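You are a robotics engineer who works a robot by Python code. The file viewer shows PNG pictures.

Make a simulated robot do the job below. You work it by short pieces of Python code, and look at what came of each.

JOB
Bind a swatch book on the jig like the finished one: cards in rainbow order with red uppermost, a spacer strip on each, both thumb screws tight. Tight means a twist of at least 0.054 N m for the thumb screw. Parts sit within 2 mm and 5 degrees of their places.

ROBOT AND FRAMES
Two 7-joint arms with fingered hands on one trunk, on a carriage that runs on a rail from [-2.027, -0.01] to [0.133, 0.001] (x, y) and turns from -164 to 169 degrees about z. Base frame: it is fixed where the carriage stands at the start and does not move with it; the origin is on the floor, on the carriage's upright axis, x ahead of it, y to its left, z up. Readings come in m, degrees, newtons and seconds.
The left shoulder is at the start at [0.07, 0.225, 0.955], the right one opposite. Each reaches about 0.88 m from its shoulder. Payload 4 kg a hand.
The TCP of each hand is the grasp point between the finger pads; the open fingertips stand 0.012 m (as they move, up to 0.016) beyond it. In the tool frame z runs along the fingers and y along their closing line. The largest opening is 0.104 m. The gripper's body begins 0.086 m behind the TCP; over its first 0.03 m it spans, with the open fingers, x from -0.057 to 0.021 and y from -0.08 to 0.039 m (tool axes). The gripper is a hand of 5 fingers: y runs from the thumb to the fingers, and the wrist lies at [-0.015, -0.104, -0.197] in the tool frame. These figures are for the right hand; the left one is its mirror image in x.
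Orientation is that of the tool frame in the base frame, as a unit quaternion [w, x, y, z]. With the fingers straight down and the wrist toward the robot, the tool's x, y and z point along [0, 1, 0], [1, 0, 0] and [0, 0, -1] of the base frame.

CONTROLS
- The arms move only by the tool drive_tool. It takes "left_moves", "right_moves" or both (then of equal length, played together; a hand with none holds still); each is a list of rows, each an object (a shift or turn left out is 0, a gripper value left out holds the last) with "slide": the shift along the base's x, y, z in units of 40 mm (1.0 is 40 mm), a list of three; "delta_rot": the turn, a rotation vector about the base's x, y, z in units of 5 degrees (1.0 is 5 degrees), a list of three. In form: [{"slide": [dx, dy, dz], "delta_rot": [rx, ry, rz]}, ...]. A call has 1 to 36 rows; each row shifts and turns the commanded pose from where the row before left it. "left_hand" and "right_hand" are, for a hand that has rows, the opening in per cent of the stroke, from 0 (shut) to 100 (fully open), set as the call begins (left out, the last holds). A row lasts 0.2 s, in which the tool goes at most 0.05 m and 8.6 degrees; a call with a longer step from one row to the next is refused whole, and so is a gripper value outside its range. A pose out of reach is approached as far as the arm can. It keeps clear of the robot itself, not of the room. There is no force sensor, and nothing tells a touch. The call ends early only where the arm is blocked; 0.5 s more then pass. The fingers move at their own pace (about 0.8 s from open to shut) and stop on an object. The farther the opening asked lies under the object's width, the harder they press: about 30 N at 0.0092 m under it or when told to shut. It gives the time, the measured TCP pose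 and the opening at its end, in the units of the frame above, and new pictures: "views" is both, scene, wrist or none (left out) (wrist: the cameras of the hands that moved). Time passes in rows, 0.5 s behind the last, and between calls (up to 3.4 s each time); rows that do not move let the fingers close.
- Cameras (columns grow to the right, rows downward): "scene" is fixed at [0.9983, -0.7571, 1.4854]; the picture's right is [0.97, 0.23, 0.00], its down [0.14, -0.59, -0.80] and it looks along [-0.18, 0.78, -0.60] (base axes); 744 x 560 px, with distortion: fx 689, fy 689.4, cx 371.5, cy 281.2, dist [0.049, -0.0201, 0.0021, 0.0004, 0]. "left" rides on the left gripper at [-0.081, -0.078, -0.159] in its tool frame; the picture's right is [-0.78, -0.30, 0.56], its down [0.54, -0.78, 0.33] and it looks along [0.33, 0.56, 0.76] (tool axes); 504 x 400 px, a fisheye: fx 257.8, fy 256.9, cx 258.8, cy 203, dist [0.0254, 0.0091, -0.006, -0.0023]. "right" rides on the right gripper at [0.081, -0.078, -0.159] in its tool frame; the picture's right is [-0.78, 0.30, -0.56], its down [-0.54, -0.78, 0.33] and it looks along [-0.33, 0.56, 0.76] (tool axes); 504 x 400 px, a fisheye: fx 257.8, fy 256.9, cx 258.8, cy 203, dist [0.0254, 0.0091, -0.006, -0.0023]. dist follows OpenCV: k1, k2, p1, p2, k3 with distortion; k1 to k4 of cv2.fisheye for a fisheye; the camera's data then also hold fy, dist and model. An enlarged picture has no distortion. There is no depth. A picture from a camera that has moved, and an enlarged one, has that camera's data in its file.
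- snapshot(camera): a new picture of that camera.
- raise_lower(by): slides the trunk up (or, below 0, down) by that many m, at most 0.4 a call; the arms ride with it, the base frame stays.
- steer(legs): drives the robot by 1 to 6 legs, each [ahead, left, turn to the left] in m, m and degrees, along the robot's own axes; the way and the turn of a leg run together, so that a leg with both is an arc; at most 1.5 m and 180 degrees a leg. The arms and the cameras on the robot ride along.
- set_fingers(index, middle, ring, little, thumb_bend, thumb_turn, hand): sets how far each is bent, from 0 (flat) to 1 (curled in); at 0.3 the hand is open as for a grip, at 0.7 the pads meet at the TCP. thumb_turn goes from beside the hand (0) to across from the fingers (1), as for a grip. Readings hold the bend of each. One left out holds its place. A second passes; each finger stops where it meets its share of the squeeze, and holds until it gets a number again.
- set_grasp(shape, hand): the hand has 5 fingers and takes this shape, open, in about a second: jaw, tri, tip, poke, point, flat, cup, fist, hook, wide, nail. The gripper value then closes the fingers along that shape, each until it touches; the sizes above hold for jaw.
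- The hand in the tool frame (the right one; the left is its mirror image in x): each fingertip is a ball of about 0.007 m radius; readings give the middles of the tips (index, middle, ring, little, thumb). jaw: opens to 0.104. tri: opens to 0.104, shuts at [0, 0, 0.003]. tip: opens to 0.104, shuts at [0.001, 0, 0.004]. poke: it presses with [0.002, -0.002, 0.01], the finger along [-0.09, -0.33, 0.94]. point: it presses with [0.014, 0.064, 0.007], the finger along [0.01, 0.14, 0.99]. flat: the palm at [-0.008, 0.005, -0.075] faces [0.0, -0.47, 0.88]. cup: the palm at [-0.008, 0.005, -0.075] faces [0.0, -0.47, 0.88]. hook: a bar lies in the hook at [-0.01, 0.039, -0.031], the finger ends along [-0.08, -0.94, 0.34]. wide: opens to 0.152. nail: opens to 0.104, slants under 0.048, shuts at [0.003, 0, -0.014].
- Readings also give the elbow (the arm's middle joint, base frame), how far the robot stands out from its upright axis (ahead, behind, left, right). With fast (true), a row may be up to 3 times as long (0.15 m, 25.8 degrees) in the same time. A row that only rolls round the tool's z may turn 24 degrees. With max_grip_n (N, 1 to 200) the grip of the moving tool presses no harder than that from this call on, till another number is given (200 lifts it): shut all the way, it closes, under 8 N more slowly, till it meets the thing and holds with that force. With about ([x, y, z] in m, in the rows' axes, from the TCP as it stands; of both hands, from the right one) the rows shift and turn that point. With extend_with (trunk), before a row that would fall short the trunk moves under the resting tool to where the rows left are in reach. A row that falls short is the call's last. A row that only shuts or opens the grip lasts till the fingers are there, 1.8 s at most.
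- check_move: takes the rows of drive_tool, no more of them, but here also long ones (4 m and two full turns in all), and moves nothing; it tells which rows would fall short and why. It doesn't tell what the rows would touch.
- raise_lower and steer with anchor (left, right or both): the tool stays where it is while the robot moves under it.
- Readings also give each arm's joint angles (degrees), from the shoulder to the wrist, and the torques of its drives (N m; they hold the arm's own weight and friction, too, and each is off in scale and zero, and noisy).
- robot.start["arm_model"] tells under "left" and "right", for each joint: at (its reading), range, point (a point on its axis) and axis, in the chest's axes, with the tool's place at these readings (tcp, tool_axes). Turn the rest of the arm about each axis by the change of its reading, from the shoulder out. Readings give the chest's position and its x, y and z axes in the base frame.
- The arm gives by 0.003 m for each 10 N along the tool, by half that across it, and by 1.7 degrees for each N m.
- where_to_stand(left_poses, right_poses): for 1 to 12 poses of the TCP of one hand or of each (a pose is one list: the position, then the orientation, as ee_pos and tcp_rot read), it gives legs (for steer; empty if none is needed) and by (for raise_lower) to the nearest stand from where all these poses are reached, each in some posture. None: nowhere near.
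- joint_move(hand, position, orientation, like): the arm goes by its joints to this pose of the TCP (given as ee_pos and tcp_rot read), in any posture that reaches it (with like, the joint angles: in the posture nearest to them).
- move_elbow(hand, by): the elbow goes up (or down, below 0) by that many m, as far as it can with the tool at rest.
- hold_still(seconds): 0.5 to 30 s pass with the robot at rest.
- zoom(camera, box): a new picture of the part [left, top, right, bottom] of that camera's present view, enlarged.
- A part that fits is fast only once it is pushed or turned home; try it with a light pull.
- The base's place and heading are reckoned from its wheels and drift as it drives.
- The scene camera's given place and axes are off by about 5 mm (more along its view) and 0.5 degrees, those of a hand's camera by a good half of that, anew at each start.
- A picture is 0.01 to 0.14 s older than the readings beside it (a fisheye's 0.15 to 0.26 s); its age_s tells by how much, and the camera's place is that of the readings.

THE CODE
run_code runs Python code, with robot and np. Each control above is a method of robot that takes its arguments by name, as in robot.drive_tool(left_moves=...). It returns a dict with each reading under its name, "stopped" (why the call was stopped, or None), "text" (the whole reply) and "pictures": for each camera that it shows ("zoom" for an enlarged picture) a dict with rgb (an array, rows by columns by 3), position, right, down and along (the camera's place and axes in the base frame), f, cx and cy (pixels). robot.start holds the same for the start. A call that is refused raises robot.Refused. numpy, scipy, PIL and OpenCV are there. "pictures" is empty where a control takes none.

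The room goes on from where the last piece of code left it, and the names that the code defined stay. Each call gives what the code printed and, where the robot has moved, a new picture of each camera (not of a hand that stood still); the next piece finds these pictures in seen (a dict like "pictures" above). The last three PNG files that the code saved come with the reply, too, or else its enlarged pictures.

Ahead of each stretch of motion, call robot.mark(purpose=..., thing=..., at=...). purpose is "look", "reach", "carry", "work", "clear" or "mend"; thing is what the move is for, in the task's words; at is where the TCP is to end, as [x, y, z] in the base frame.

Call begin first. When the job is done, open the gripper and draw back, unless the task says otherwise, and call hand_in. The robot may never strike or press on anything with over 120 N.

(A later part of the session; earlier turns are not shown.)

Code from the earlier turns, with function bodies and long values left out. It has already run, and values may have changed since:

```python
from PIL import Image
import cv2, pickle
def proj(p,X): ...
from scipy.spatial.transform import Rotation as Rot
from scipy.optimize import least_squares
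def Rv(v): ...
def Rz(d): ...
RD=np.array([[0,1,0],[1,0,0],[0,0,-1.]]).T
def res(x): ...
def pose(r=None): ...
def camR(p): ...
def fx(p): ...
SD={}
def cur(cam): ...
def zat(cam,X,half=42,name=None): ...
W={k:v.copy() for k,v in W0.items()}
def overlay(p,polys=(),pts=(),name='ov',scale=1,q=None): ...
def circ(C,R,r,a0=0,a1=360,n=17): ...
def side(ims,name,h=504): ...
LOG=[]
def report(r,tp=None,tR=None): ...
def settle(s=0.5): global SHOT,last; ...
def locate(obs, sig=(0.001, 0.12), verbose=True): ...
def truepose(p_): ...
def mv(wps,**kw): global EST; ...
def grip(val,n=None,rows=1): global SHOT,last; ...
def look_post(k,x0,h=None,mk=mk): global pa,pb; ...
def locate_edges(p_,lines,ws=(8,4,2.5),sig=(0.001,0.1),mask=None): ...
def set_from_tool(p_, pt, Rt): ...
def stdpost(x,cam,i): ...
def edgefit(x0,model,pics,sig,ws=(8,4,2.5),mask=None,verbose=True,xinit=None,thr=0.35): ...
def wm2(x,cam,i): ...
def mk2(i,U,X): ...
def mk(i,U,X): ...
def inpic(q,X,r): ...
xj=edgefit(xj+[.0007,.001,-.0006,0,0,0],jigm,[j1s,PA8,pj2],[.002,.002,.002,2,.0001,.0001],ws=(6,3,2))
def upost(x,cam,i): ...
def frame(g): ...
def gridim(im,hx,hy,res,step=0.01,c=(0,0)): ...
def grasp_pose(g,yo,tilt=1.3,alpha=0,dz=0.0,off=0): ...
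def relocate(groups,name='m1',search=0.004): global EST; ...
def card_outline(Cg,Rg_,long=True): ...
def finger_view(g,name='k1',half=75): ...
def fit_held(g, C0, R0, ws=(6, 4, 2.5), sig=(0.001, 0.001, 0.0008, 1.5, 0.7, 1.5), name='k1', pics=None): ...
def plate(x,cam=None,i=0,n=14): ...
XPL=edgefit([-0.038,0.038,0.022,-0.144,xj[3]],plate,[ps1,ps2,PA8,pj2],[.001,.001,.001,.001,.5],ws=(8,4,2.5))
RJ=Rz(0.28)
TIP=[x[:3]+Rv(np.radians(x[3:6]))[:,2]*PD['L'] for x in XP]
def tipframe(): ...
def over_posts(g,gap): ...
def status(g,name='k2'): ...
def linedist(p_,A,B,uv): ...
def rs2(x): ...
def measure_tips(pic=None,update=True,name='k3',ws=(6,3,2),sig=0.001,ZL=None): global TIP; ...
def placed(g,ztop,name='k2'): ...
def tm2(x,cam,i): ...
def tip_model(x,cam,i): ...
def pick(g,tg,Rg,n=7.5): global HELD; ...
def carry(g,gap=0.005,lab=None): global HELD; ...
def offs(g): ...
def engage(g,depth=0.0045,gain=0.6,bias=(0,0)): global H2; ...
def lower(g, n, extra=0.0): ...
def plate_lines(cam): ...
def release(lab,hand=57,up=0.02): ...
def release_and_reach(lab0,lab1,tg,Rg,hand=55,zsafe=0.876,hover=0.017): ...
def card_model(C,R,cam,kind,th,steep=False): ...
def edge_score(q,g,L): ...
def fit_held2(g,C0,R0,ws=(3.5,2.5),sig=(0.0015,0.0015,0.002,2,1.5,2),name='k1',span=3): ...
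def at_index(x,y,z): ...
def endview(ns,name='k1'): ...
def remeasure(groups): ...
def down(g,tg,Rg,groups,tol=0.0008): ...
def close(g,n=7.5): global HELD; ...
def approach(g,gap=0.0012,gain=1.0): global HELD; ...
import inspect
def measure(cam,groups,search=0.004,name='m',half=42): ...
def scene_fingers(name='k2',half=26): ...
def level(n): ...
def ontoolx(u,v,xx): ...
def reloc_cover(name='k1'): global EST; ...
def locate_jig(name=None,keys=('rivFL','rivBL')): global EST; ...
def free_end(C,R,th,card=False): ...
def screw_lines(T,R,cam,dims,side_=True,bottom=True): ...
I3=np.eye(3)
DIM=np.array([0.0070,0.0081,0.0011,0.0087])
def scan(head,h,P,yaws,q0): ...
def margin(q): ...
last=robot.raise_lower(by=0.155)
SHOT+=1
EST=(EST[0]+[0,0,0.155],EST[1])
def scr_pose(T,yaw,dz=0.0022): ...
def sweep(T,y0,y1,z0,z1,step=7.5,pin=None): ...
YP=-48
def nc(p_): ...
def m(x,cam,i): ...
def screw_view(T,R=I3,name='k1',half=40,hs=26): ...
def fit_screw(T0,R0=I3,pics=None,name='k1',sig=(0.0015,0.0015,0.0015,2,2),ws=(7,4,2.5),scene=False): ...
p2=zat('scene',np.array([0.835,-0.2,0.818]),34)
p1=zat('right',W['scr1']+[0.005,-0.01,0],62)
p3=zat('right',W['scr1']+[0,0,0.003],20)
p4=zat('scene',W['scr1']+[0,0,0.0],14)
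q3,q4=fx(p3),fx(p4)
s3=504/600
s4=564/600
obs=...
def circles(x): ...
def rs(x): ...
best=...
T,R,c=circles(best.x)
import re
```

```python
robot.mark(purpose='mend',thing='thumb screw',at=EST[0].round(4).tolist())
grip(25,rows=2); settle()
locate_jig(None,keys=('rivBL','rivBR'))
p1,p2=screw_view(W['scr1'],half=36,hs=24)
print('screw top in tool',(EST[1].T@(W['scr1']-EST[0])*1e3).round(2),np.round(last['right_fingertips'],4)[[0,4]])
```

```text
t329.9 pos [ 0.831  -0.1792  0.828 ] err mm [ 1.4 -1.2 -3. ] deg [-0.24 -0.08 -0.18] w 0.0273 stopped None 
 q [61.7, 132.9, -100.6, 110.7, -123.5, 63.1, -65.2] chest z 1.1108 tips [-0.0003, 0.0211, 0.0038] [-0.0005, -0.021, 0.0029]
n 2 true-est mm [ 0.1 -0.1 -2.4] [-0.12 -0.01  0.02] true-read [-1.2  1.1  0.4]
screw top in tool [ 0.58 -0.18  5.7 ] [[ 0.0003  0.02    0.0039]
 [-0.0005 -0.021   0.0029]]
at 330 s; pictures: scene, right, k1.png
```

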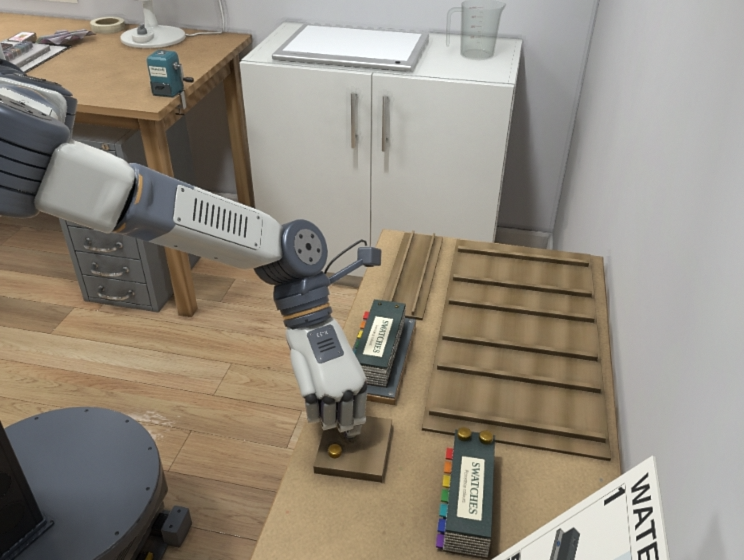

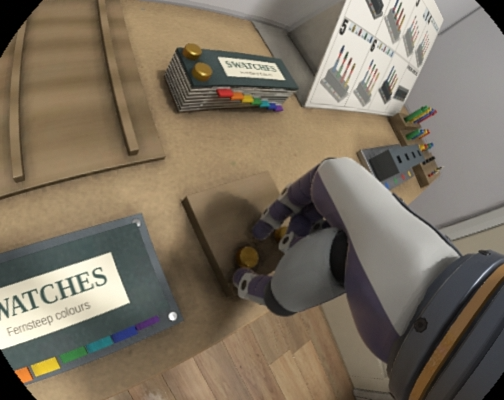

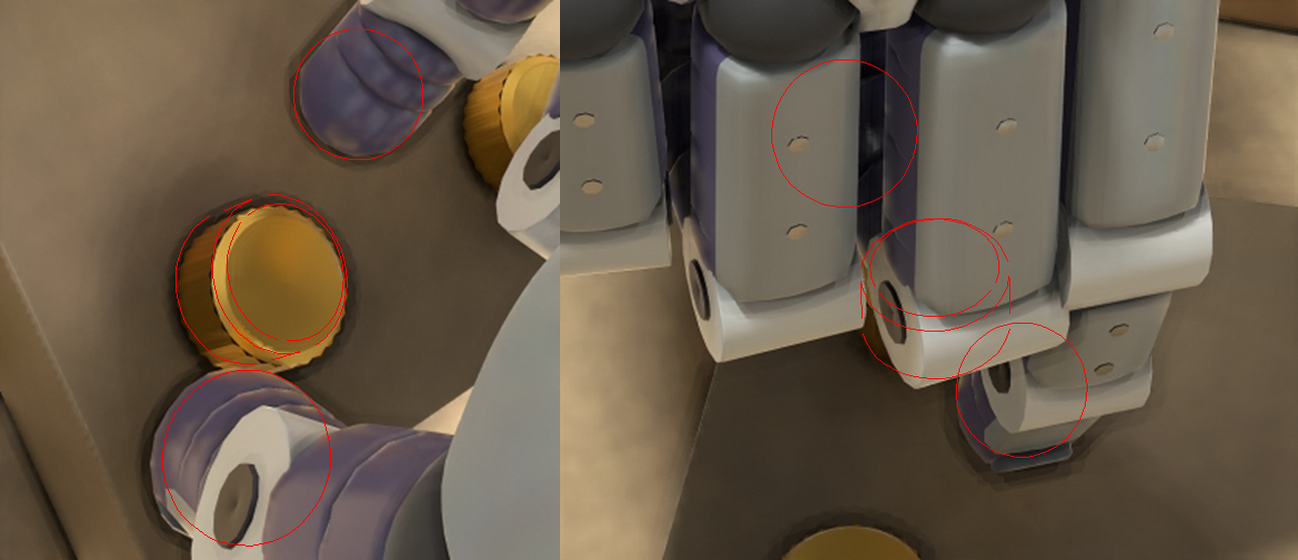

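```python
T,R=fit_screw(W['scr1']+EST[1]@[0,-0.001,0],sig=(0.0015,0.0015,0.0004,3,3),ws=(8,4,2.5))
print(((T-W['scr1'])*1e3).round(2))
F=EST[0]+(np.array(last['right_fingertips'])+[0,0.001,0])@EST[1].T
p3=zat('right',F[4],22); p4=zat('scene',F[0],13)
side([Image.fromarray(np.clip(255*(p_['rgb']/255.)**0.7,0,255).astype(np.uint8)) for p_ in(p3,p4)],'k2',h=560)
```

```text
edges [(83, 102)] med 0.71
screw shift [-0.28 -0.22 -0.21] tilt [1.1 0.2] top in tool [ 0.23 -1.2   5.9 ] axis [ 0.2 -1.1]
[-0.95  0.53 -0.2 ]
at 330 s; pictures: k1.png, k2.png
```

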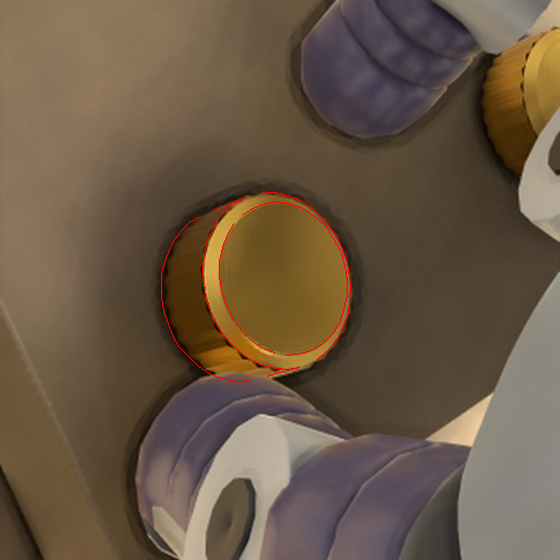

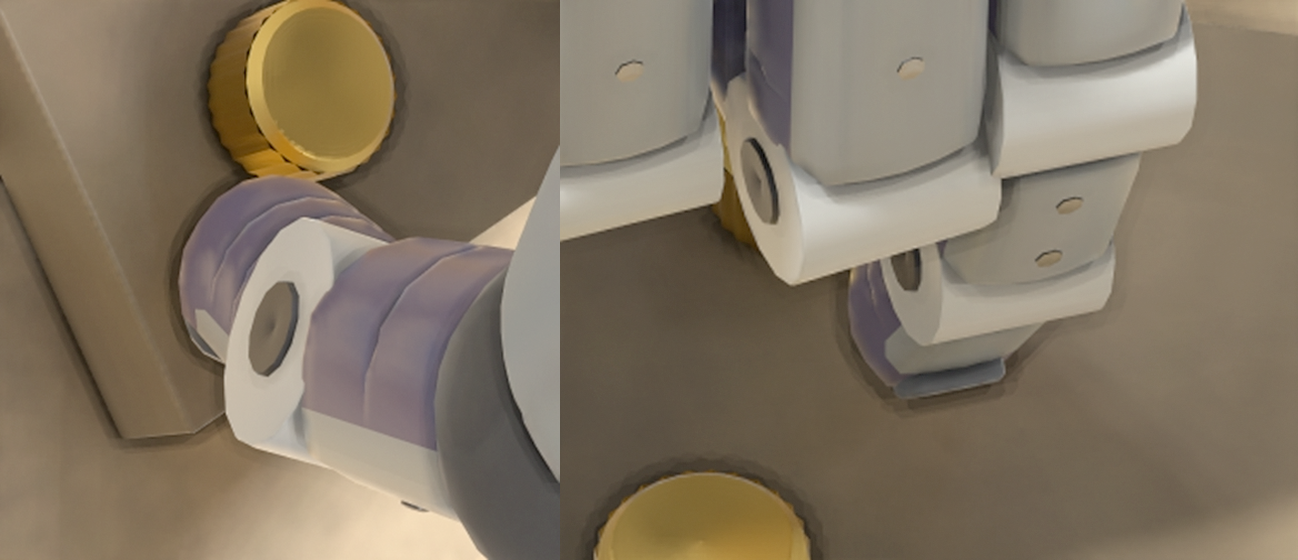

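```python
W['scr1']=np.r_[T[:2],0.8228]
mv([(EST[0]+[0,0,0.014],None,0.007)])
last=robot.set_grasp(shape='nail',hand='right'); SHOT+=1; report(last,*EST)
grip(25,n=5,rows=2); settle()
print(last['right_width'],last['right_bend'],np.round(last['right_fingertips'],4))
locate_jig(None,keys=('rivBL','rivBR'))
p1,p2=screw_view(W['scr1']+[0,0,0.0],half=62,hs=42)
```

```text
t331.2 pos [ 0.8296 -0.1786  0.8411] err mm [-0.1 -0.5 -1.4] deg [-0.12 -0.08 -0.2 ] w 0.027 stopped None 
 q [60.8, 134.2, -98.3, 111.4, -121.9, 63.9, -66.7] chest z 1.1108 tips [0.0003, 0.02, 0.0039] [-0.0005, -0.021, 0.0029]
t332.1 pos [ 0.8298 -0.1785  0.8409] err mm [ 0.1 -0.4 -1.6] deg [-0.12 -0.08 -0.2 ] w 0.0983 stopped None 
 q [60.8, 134.2, -98.3, 111.4, -121.9, 63.9, -66.7] chest z 1.1108 tips [-0.0001, 0.0555, 0.0036] [0.0002, -0.059, 0.0028]
t334.1 pos [ 0.8298 -0.1785  0.8409] err mm [ 0.1 -0.4 -1.6] deg [-0.12 -0.08 -0.2 ] w 0.0253 stopped None 
 q [60.8, 134.2, -98.3, 111.4, -121.9, 63.9, -66.7] chest z 1.1108 tips [0.0032, 0.0182, -0.0149] [0.0016, -0.0216, -0.0161]
0.0262 [0.71, 0.93, 0.95, 0.96, 0.5, 1.0] [[ 0.0013  0.0205 -0.0134]
 [-0.0089 -0.004  -0.047 ]
 [-0.0248 -0.0067 -0.0562]
 [-0.0365 -0.0076 -0.0622]
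 [ 0.0022 -0.0201 -0.0145]]
n 2 true-est mm [-0.8 -0.1 -0.4] [ 0.05  0.03 -0.02] true-read [-1.   0.3  1.3]
at 335 s; pictures: scene, right, k1.png
```

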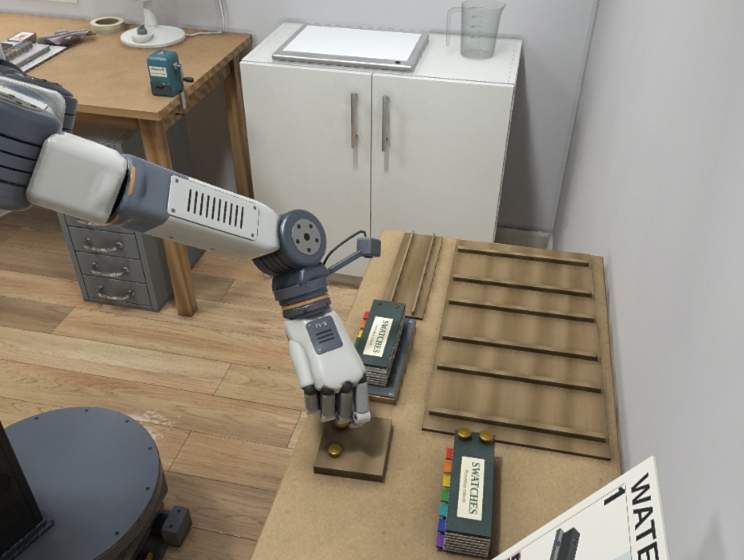

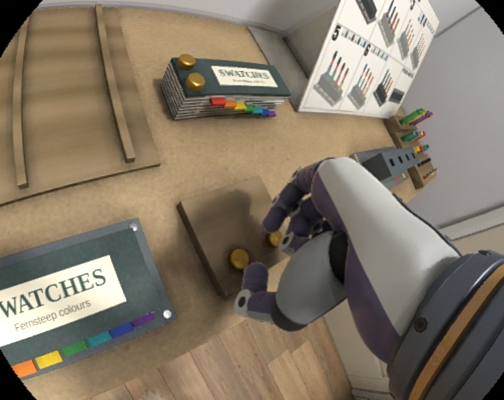

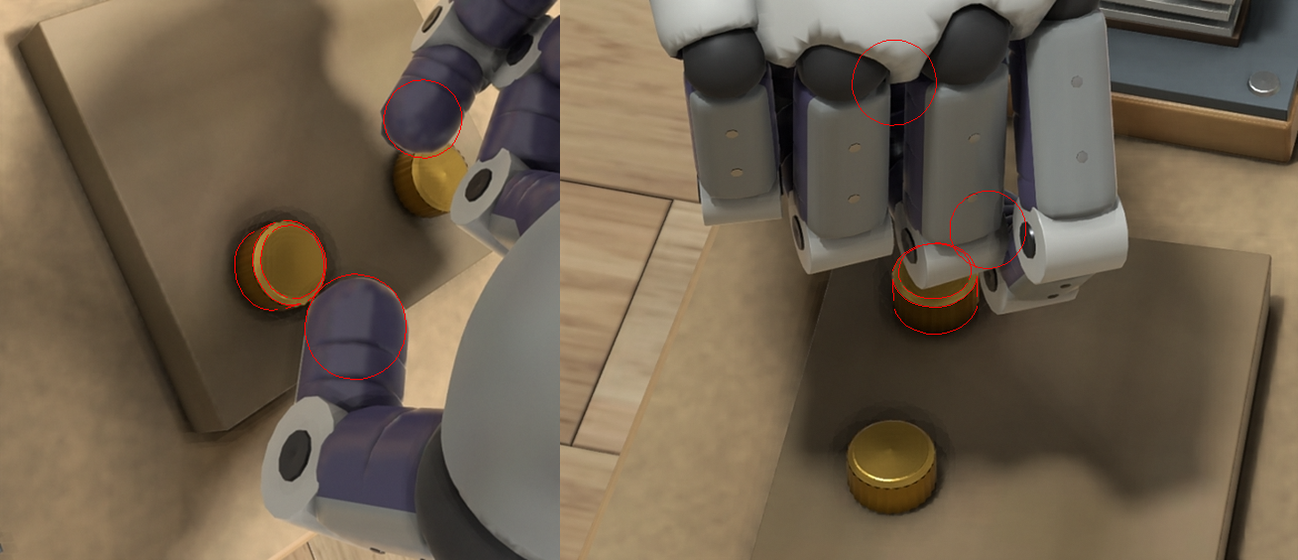

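```python
PINN=np.array([0.0022,0.0008,-0.014]); ZB=0.8143
Rg=Rz(YP)@RD
tg=np.r_[W['scr1'][:2],ZB+0.0072]-Rg@PINN
robot.mark(purpose='reach',thing='thumb screw',at=tg.round(4).tolist())
mv([(tg+[0,0,0.016],Rg,0.012),(tg+[0,0,0.004],Rg,0.006),(tg,Rg,0.003)]); settle()
locate_jig(None,keys=('rivBL','rivBR'))
p1,p2=screw_view(W['scr1'],half=42,hs=26)
F=EST[0]+(np.array(last['right_fingertips'])+[0,0.001,0])@EST[1].T
print('screw top in tool',(EST[1].T@(W['scr1']-EST[0])*1e3).round(2),np.round(last['right_fingertips'],4)[[0,4]],'centres above block',((F[[0,4],2]-ZB)*1e3).round(1),last['right_joint torques'])
```

```text
t336.1 pos [ 0.8284 -0.1773  0.8092] err mm [1.5 0.6 1.7] deg [-0.43 -0.16 -0.27] w 0.0262 stopped None 
 q [62.0, 130.8, -103.7, 110.2, -126.2, 62.1, -62.0] chest z 1.1098 tips [0.0013, 0.0205, -0.0134] [0.0022, -0.0201, -0.0145]
Traceback (most recent call last):
  File "code205", line 6, in <module>
    locate_jig(None,keys=('rivBL','rivBR'))
    ~~~~~~~~~~^^^^^^^^^^^^^^^^^^^^^^^^^^^^^
  File "code179", line 6, in locate_jig
    o=measure('right',list(keys),0.004,name); assert len(o)>=2
                                                     ^^^^^^^^^
AssertionError
at 337 s; pictures: scene, right, 1717_zoom.png, 1718_zoom.png
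```

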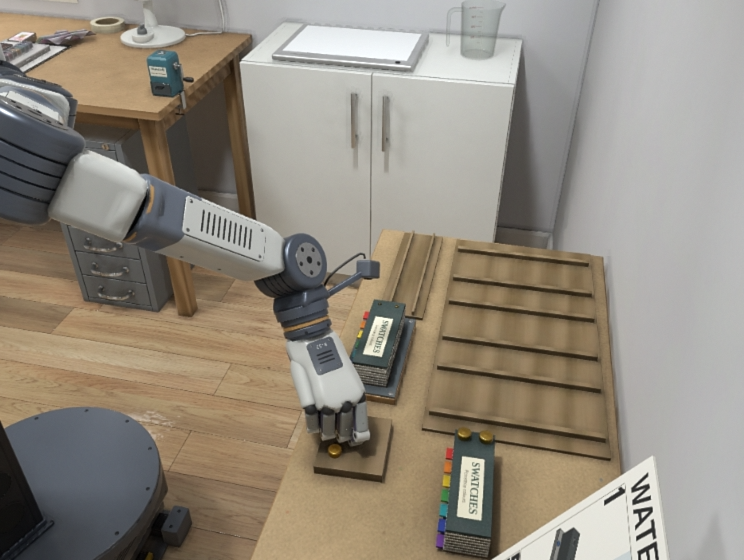

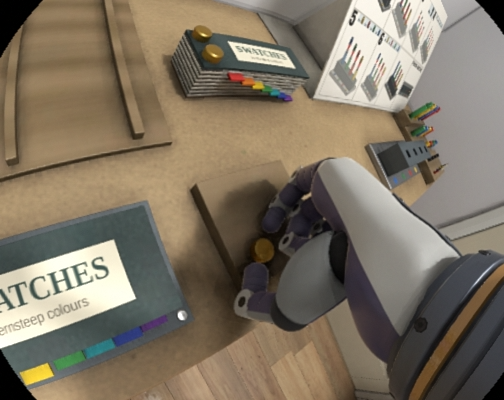

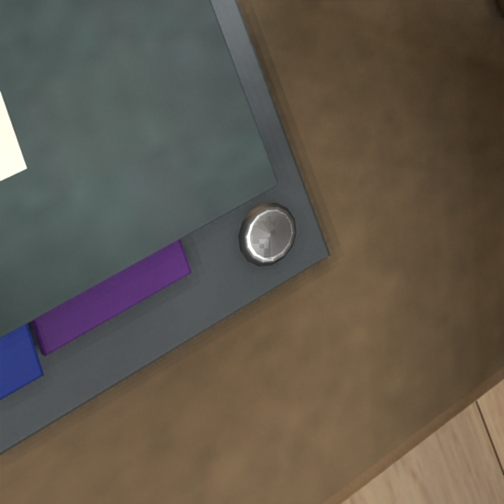

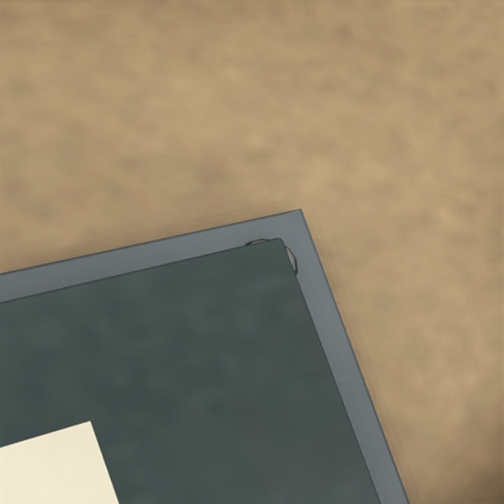

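```python
HANDPOLY=np.array([(250,225),(262,195),(298,165),(328,148),(355,150),(435,215),(460,243),(504,243),(504,400),(380,400),(380,362),(350,338),(343,305),(298,340),(228,325),(218,295),(232,255),(262,232)],np.int32)
HM=np.zeros((400,504),np.uint8); cv2.fillPoly(HM,[HANDPOLY],1)
def visible(X,q):
    uv=proj(q,X); ok=(uv[:,0]>6)&(uv[:,0]<498)&(uv[:,1]>6)&(uv[:,1]<394)&(np.hypot(uv[:,0]-258,uv[:,1]-203)<285)
    ui=np.clip(uv.round().astype(int),0,[503,399]); ok&=HM[ui[:,1],ui[:,0]]==0
    o=RJ.T@(q['position']-xj[:3]); D=(X-xj[:3])@RJ-o
    for lo,hi in(([-.0255,-.132,0.0005],[.0255,.0115,.0402]),([-.0335,-.13,0.003],[-.02,-.014,.036]),([-.022,-.009,.04],[.022,.009,.056])):
        t0=(np.array(lo)-o)/D; t1=(np.array(hi)-o)/D; ok&=~((np.minimum(t0,t1).max(1)<np.maximum(t0,t1).min(1))&(np.minimum(t0,t1).max(1)<0.995))
    return ok
def locate_gen(name=None,verbose=True):
    global EST
    P_=cur('right'); sh=P_['shot']; SD[sh]=np.zeros(6); q=fx(P_)
    keys=[k for k in('rivFL','rivFR','rivBL','rivBR') if visible(circ(W[k],RJ,0.0032,n=9),q).all()]
    o=measure('right',keys,0.0045,None)
    if o: locate(o,verbose=False,sig=(0.0015,0.1))
    q=fx(P_); c0=q['position']; l=RJ.T@(c0-xj[:3]); xl_,xr_,yt,yb=XPL[:4]
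    def seg(a,b,n,dz): return xj[:3]+np.c_[np.linspace(a,b,n),np.full(n,-0.003*dz)]@RJ.T
    pics=[];LL=[]
    for cx,sx in((xl_,1),(xr_,-1)):
        for cy,sy in((yt,-1),(yb,1)):
            L=[seg([cx+sx*.002,cy],[cx+sx*.028,cy],10,(l[1]-cy)*sy<-0.02),seg([cx,cy+sy*.002],[cx,cy+sy*.028],10,(l[0]-cx)*sx<-0.02)]
            k='riv'+('F' if sy<0 else 'B')+('L' if sx>0 else 'R')
            L=[a[visible(a,q)] for a in L]; L=[a for a in L if len(a)>=3]
            if k in [t[0] for t in o]: L.append(circ(W[k],RJ,0.0029,0,345,16))
            if sum(map(len,L))>=8: pics.append(zat('right',xj[:3]+RJ@[cx+sx*.012,cy+sy*.012,0],36)); LL.append(L)
    def m(x,cam,i): Rr=Rv(np.radians(x[3:])); return [(a-c0)@Rr.T+c0+x[:3] for a in LL[i]]
    x=edgefit(np.zeros(6),m,pics,[0.001]*3+[0.08,0.08,0.15],ws=(9,5,3,2) if len(o)<2 else (4,3,2),verbose=False)
    Rr=Rv(np.radians(x[3:])); Rc=camR(q); SD[sh]=SD[sh]+np.r_[Rc.T@(-Rr.T@x[:3]),Rc.T@(-np.radians(x[3:]))]
    pt,Rt=truepose(P_)
    if verbose: print('riv',len(o),'corners',len(pics),'refine',(x[:3]*1e3).round(2),'true-est mm',((pt-EST[0])*1e3).round(1),np.degrees(Rot.from_matrix(Rt@EST[1].T).as_rotvec()).round(2),'true-read',((pt-pose()[0])*1e3).round(1))
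    if name: side([overlay(p_,LL[i],name=None) for i,p_ in enumerate(pics)],name,h=400)
    EST=(pt,Rt)
locate_gen('k3')
p1,p2=screw_view(W['scr1'],half=42,hs=26)
F=EST[0]+(np.array(last['right_fingertips'])+[0,0.001,0])@EST[1].T
print('screw top in tool',(EST[1].T@(W['scr1']-EST[0])*1e3).round(2),np.round(last['right_fingertips'],4)[[0,4]],'centres above block',((F[[0,4],2]-ZB)*1e3).round(1),last['right_joint torques'],LOG[-1][2]['right_joint torques'])
```

```text
riv 0 corners 1 refine [-0.56 -0.   -0.17] true-est mm [1.  2.  0.5] [-0.12 -0.08 -0.2 ] true-read [-0.6  1.1 -1.3]
screw top in tool [  0.09   1.64 -14.8 ] [[ 0.0013  0.0205 -0.0134]
 [ 0.0022 -0.0201 -0.0145]] centres above block [7.2 8.2] [-7.06, 9.11, 5.25, -0.31, -0.66, 0.65, 0.14] [-5.9, 7.88, 4.6, -0.74, -0.71, 0.57, 0.23]
at 337 s; pictures: k3.png, k1.png
```

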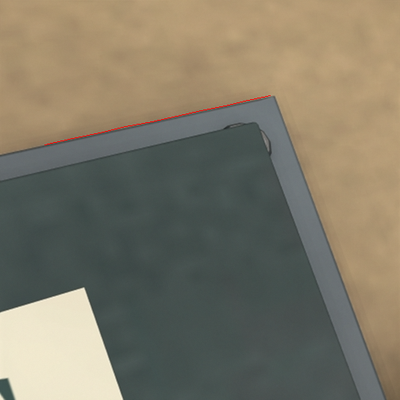

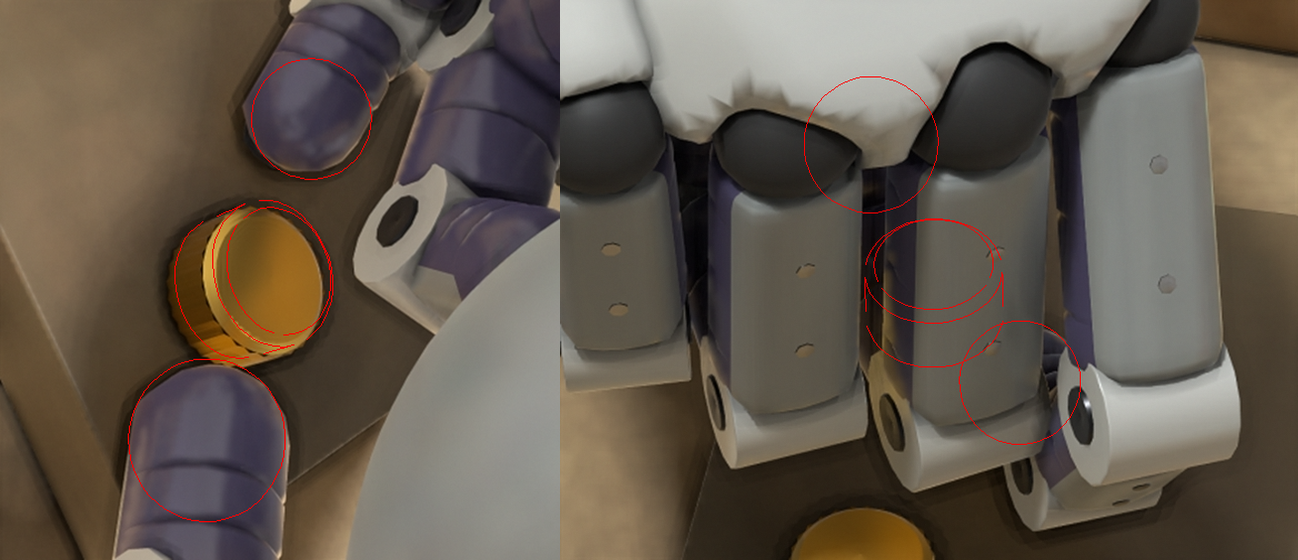

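```python
BOXES=[([-.0248,-.1312,0.0005],[.0252,.0108,.0398]),([-.0215,-.0085,.04],[.0215,.0085,.054])]+[([-.033,-.129+0.0161*i,.002+0.0048*i],[-.02,-.112+0.0161*i,.0065+0.0048*i]) for i in range(7)]
def visible(X,q):
    uv=proj(q,X); ok=(uv[:,0]>6)&(uv[:,0]<498)&(uv[:,1]>6)&(uv[:,1]<394)&(np.hypot(uv[:,0]-258,uv[:,1]-203)<285)
    ui=np.clip(uv.round().astype(int),0,[503,399]); ok&=HM[ui[:,1],ui[:,0]]==0
    o=RJ.T@(q['position']-xj[:3]); D=(X-xj[:3])@RJ-o
    for lo,hi in BOXES:
        t0=(np.array(lo)-o)/D; t1=(np.array(hi)-o)/D; ok&=~((np.minimum(t0,t1).max(1)<np.maximum(t0,t1).min(1))&(np.minimum(t0,t1).max(1)<0.995))
    return ok
locate_gen('k3')
p1,p2=screw_view(W['scr1'],half=42,hs=26)
F=EST[0]+(np.array(last['right_fingertips'])+[0,0.001,0])@EST[1].T
print('screw top in tool',(EST[1].T@(W['scr1']-EST[0])*1e3).round(2),'centres above block',((F[[0,4],2]-ZB)*1e3).round(1))
```

```text
riv 0 corners 2 refine [-0.57  0.26 -0.15] true-est mm [-0.  -0.3 -0. ] [-0.    0.   -0.01] true-read [-0.6  0.9 -1.3]
screw top in tool [  0.28   1.44 -14.81] centres above block [7.1 8.1]
at 337 s; pictures: k3.png, k1.png
```

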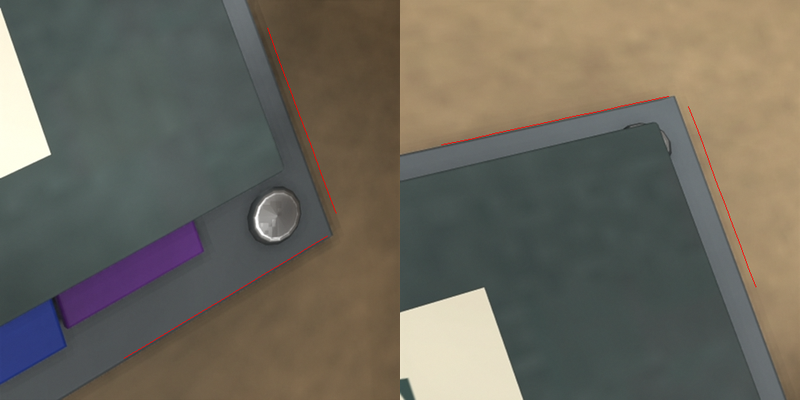

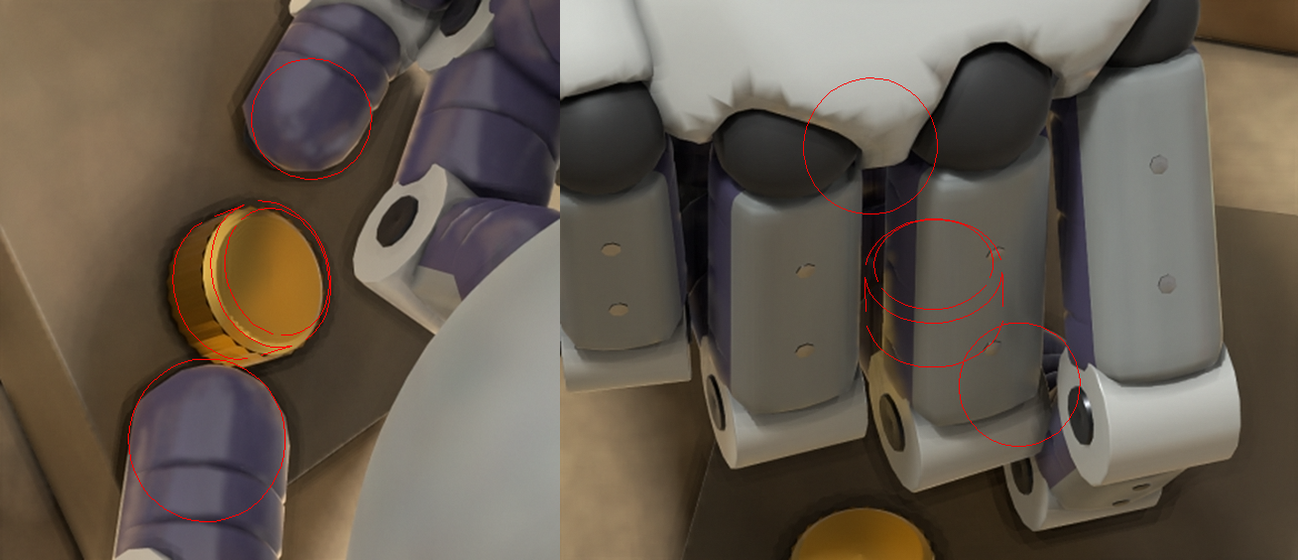

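```python
src=inspect.getsource(locate_gen).replace("circ(W[k],RJ,0.0032,n=9)","circ(W[k],RJ,0.0012,n=9)").replace("(9,5,3,2) if len(o)<2","(14,8,4,2) if len(o)<2")
exec(src)
locate_gen('k3')
p1,p2=screw_view(W['scr1'],half=42,hs=26)
F=EST[0]+(np.array(last['right_fingertips'])+[0,0.001,0])@EST[1].T
print('screw top in tool',(EST[1].T@(W['scr1']-EST[0])*1e3).round(2),'centres above block',((F[[0,4],2]-ZB)*1e3).round(1))
```

```text
riv 1 corners 2 refine [0.15 0.18 0.51] true-est mm [ 0.3 -1.5 -0.4] [-0.01  0.02  0.13] true-read [-0.3 -0.6 -1.7]
screw top in tool [  1.05   0.15 -15.17] centres above block [6.8 7.8]
at 337 s; pictures: k3.png, k1.png
```

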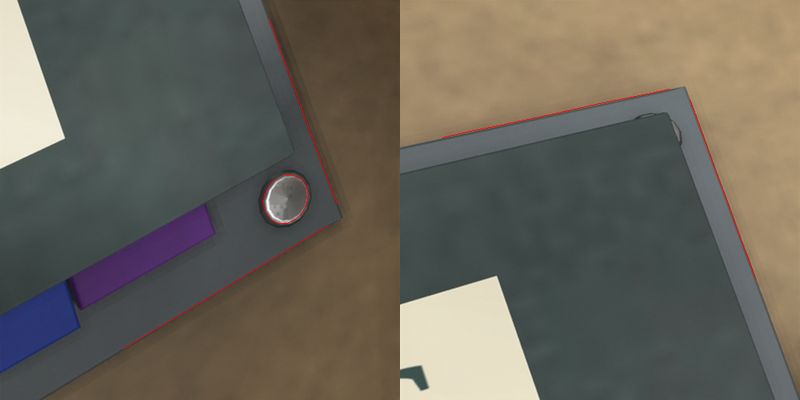

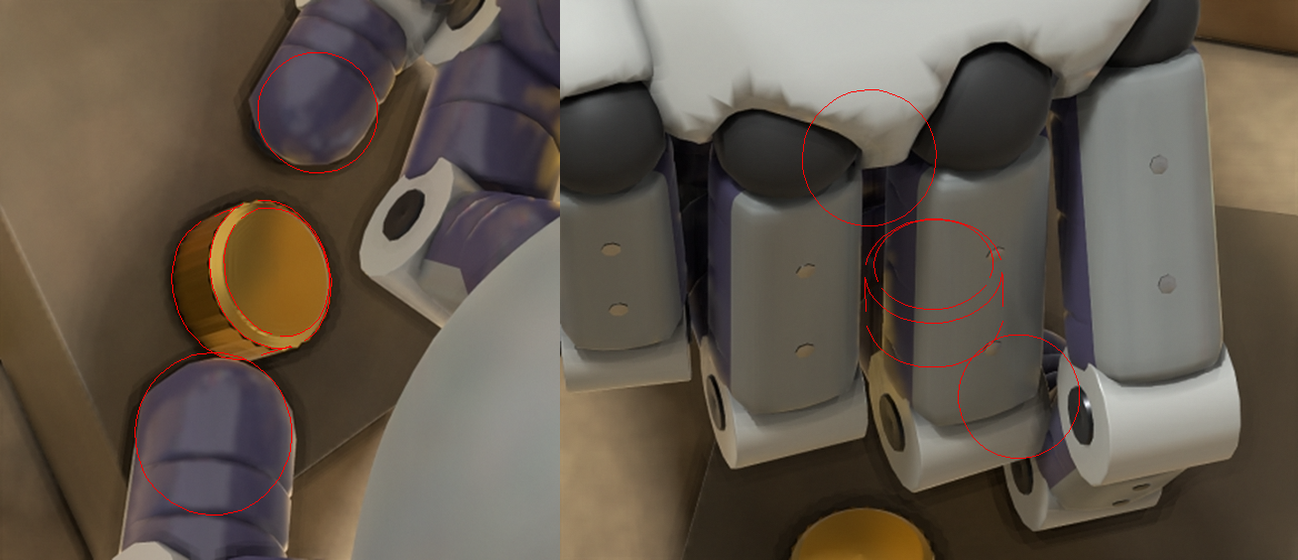

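```python
mv([(EST[0]+[0,0,-0.002]+EST[1]@[-0.001,-0.0004,0],None,0.0015)]); settle()
locate_gen()
p1,p2=screw_view(W['scr1'],half=42,hs=26)
F=EST[0]+(np.array(last['right_fingertips'])+[0,0.001,0])@EST[1].T
print('screw top in tool',(EST[1].T@(W['scr1']-EST[0])*1e3).round(2),np.round(last['right_fingertips'],4)[[0,4]],'centres above block',((F[[0,4],2]-ZB)*1e3).round(1),last['right_joint torques'],LOG[-1][2]['right_joint torques'])
```

```text
t337.3 pos [ 0.829  -0.179   0.8069] err mm [ 1.8 -1.   1.3] deg [-0.36 -0.26 -0.19] w 0.0265 stopped None 
 q [62.0, 130.8, -104.0, 110.2, -126.5, 62.0, -61.6] chest z 1.1098 tips [0.0019, 0.0205, -0.014] [0.0022, -0.0201, -0.0145]
riv 1 corners 2 refine [0.22 0.24 0.73] true-est mm [ 0.3 -0.   1. ] [-0.05 -0.01 -0.04] true-read [-1.2  1.   0. ]
screw top in tool [  1.79   0.32 -16.17] [[ 0.0019  0.0205 -0.014 ]
 [ 0.0022 -0.0201 -0.0145]] centres above block [6.4 6.8] [-6.11, 6.77, 3.54, -0.01, -0.14, 0.58, 0.06] [-6.54, 8.12, 3.53, 0.11, -0.19, 0.51, 0.17]
at 338 s; pictures: scene, k1.png
```

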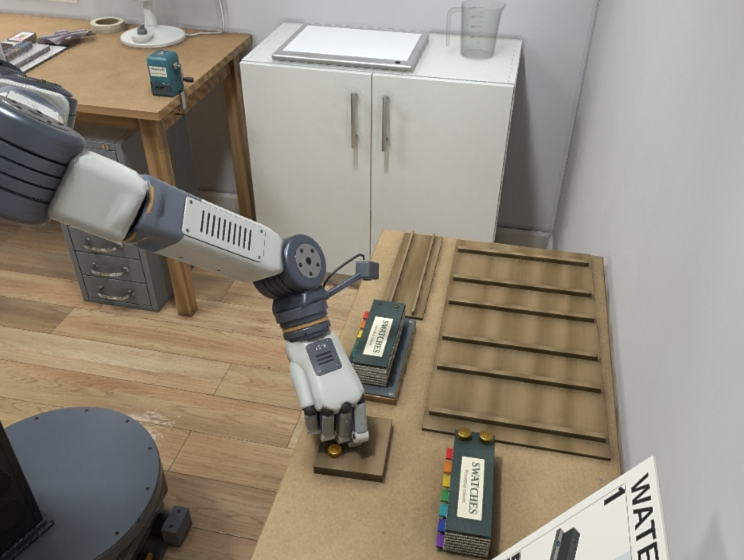

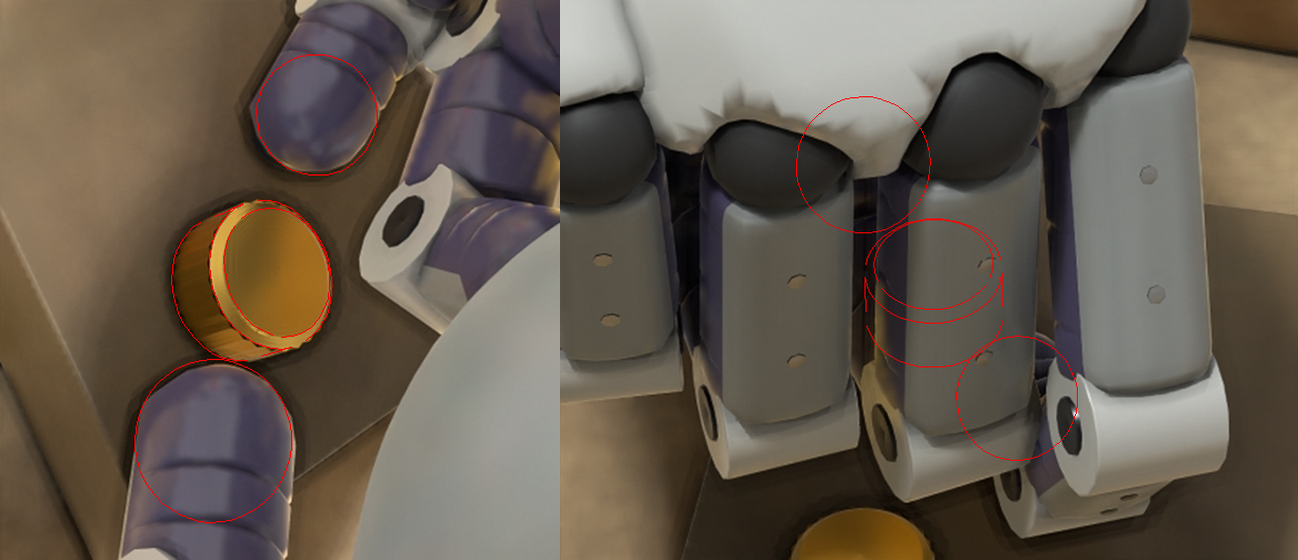

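```python
grip(0,5)
robot.mark(purpose='carry',thing='thumb screw',at=np.r_[TIP[1][:2],0.855].round(4).tolist())
mv([(EST[0]+[0,0,0.005],None,0.005)],post=1); settle()
locate_gen()
T,R=fit_screw(EST[0]+EST[1]@[0.0018,0.0004,-0.0162])
print(last['right_width'],np.round(last['right_fingertips'],4)[[0,4]],last['right_joint torques'])
```

```text
t338.6 pos [ 0.8279 -0.1787  0.8067] err mm [ 0.4 -0.7  0.1] deg [-0.24 -0.09 -0.15] w 0.0158 stopped None 
 q [62.0, 130.8, -104.0, 110.3, -126.4, 62.0, -61.7] chest z 1.1098 tips [0.0036, 0.0128, -0.0136] [0.0028, -0.0154, -0.0146]
t339.5 pos [ 0.8275 -0.1782  0.8111] err mm [ 0.  -0.2 -0.5] deg [-0.24 -0.09 -0.15] w 0.0116 stopped None 
 q [61.7, 131.3, -103.2, 110.7, -125.9, 62.2, -62.1] chest z 1.1098 tips [0.0027, 0.0121, -0.0132] [0.0028, -0.0138, -0.016]
riv 1 corners 2 refine [0.14 0.12 0.46] true-est mm [-0.9  0.3 -1. ] [-0.04  0.08 -0.04] true-read [-0.9  0.6 -0.4]
edges [(45, 102)] med 0.74
screw shift [ 0.61 -1.62 -2.52] tilt [1.4 1.9] top in tool [  1.18   2.01 -13.67] axis [ 1.9 -1.4]
0.0114 [[ 0.0027  0.0121 -0.0132]
 [ 0.0028 -0.0138 -0.016 ]] [-6.52, 8.39, 5.23, -0.54, -0.6, 0.61, 0.19]
at 340 s; pictures: scene, right, k1.png
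```

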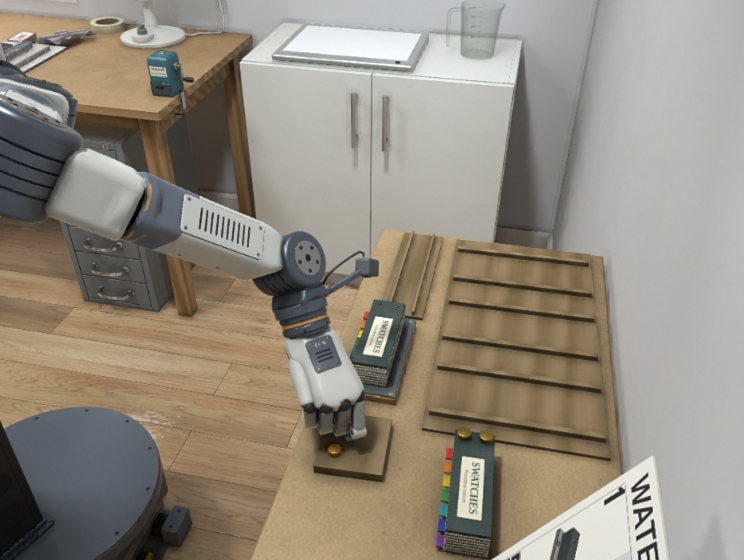

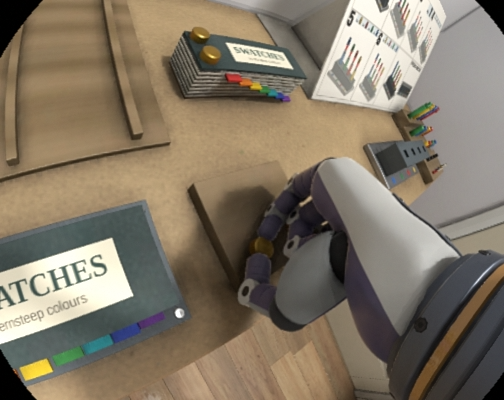

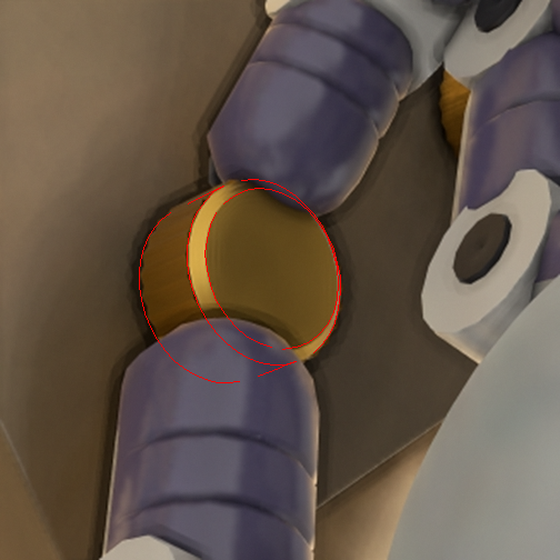

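```python
p3=zat('right',T-[0,0,0.004],21); p4=zat('scene',T-[0,0,0.008],14)
def bright(p_,gm=0.65): return Image.fromarray(np.clip(255*(p_['rgb']/255.)**gm,0,255).astype(np.uint8))
side([bright(p3).resize((800,800),Image.BICUBIC),bright(p4)],'k2',h=800)
overlay(p3,screw_lines(W['scr1'],I3,fx(p3)['position'],DIM),name='k1',scale=1.2);
```

```text
at 340 s; pictures: k2.png, k1.png
```

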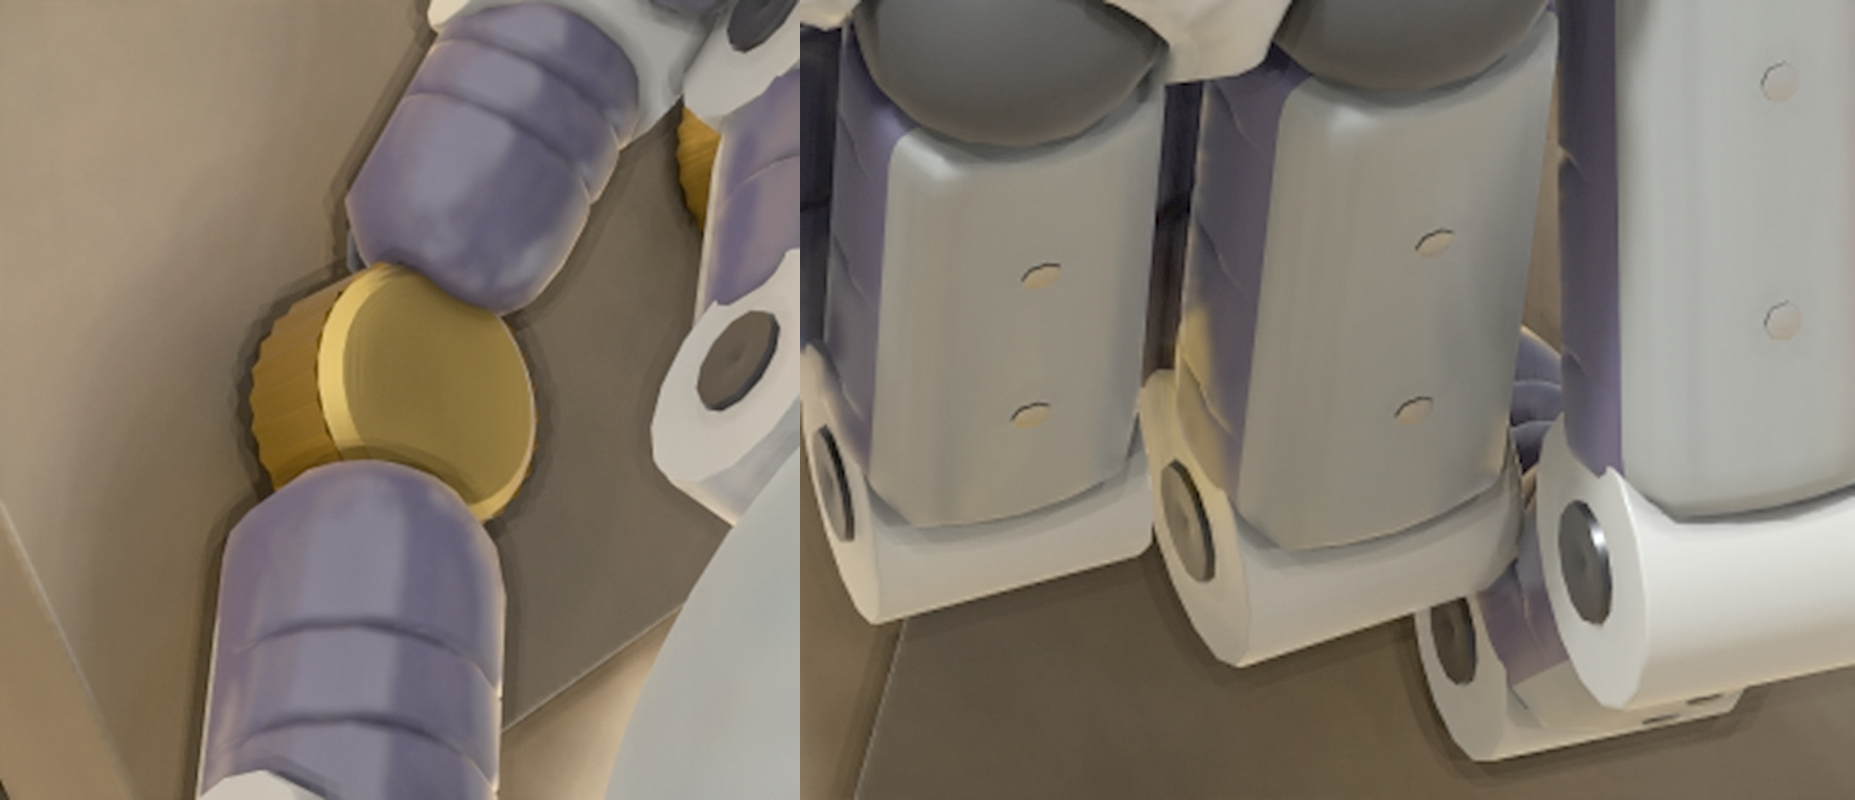

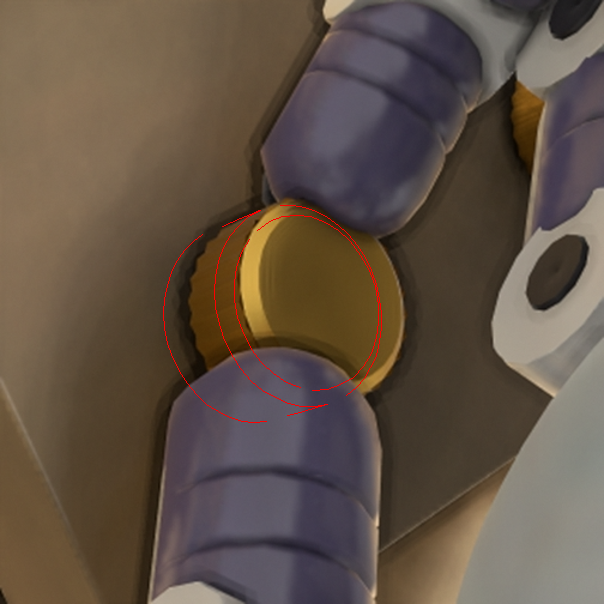

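```python
HS=(np.array([0.0027,0.0004,-0.0165]),EST[1].T@R)
def scr_tool(Tw,yaw,upright=True):
    R0=Rz(yaw)@RD
    if upright:
        a=R0@HS[1][:,2]; ax=np.cross(a,[0,0,1.]); R0=Rv(ax)@R0
    return Tw-R0@HS[0],R0
YI=-135
tp,tR=scr_tool(TIP[1]+[0,0,0.0087+0.015],YI,upright=False); p0=EST[0].copy(); zt=tp[2]+0.008
wps=[(p0+[0,0,0.014],None,0.008),(np.r_[(p0+[0.002,0.012,0])[:2],zt],Rz(-62)@RD,0.022),(np.r_[(tp-[0.002,0.015,0])[:2],zt],tR,0.03),(tp,tR,0.008)]
mv(wps,check=True)
mv(wps,post=1); settle()
locate_gen('k3')
T=EST[0]+EST[1]@HS[0]
p3=zat('right',T-[0,0,0.006],28); p4=zat('scene',T-[0,0,0.012],20)
side([overlay(p_,screw_lines(T,EST[1]@HS[1],fx(p_)['position'],DIM)+[circ(TIP[1],I3,0.0015)],name=None) for p_ in(p3,p4)],'k1',h=620)
```

```text
17 every row is in reach
right fingertips at the last pose, as now bent (base frame): [[0.852, 0.022, 0.876], [0.855, 0.041, 0.92], [0.844, 0.054, 0.927], [0.837, 0.063, 0.932], [0.87, 0.041, 0.879]]
t344.1 pos [0.8573 0.0332 0.8637] err mm [ 0.4 -0.5  1. ] deg [-0.27  0.24  0.08] w 0.0114 stopped None 
 q [-18.4, 94.7, 2.0, 66.6, -78.2, 114.2, 1.7] chest z 1.1094 tips [0.0022, 0.0115, -0.0136] [0.0029, -0.0153, -0.0149]
riv 2 corners 2 refine [0.15 0.05 0.24] true-est mm [1.5 0.6 0.8] [-0.27  0.05  0.27] true-read [ 0.9  1.1 -0. ]
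at 345 s; pictures: scene, right, k3.png, k1.png
```

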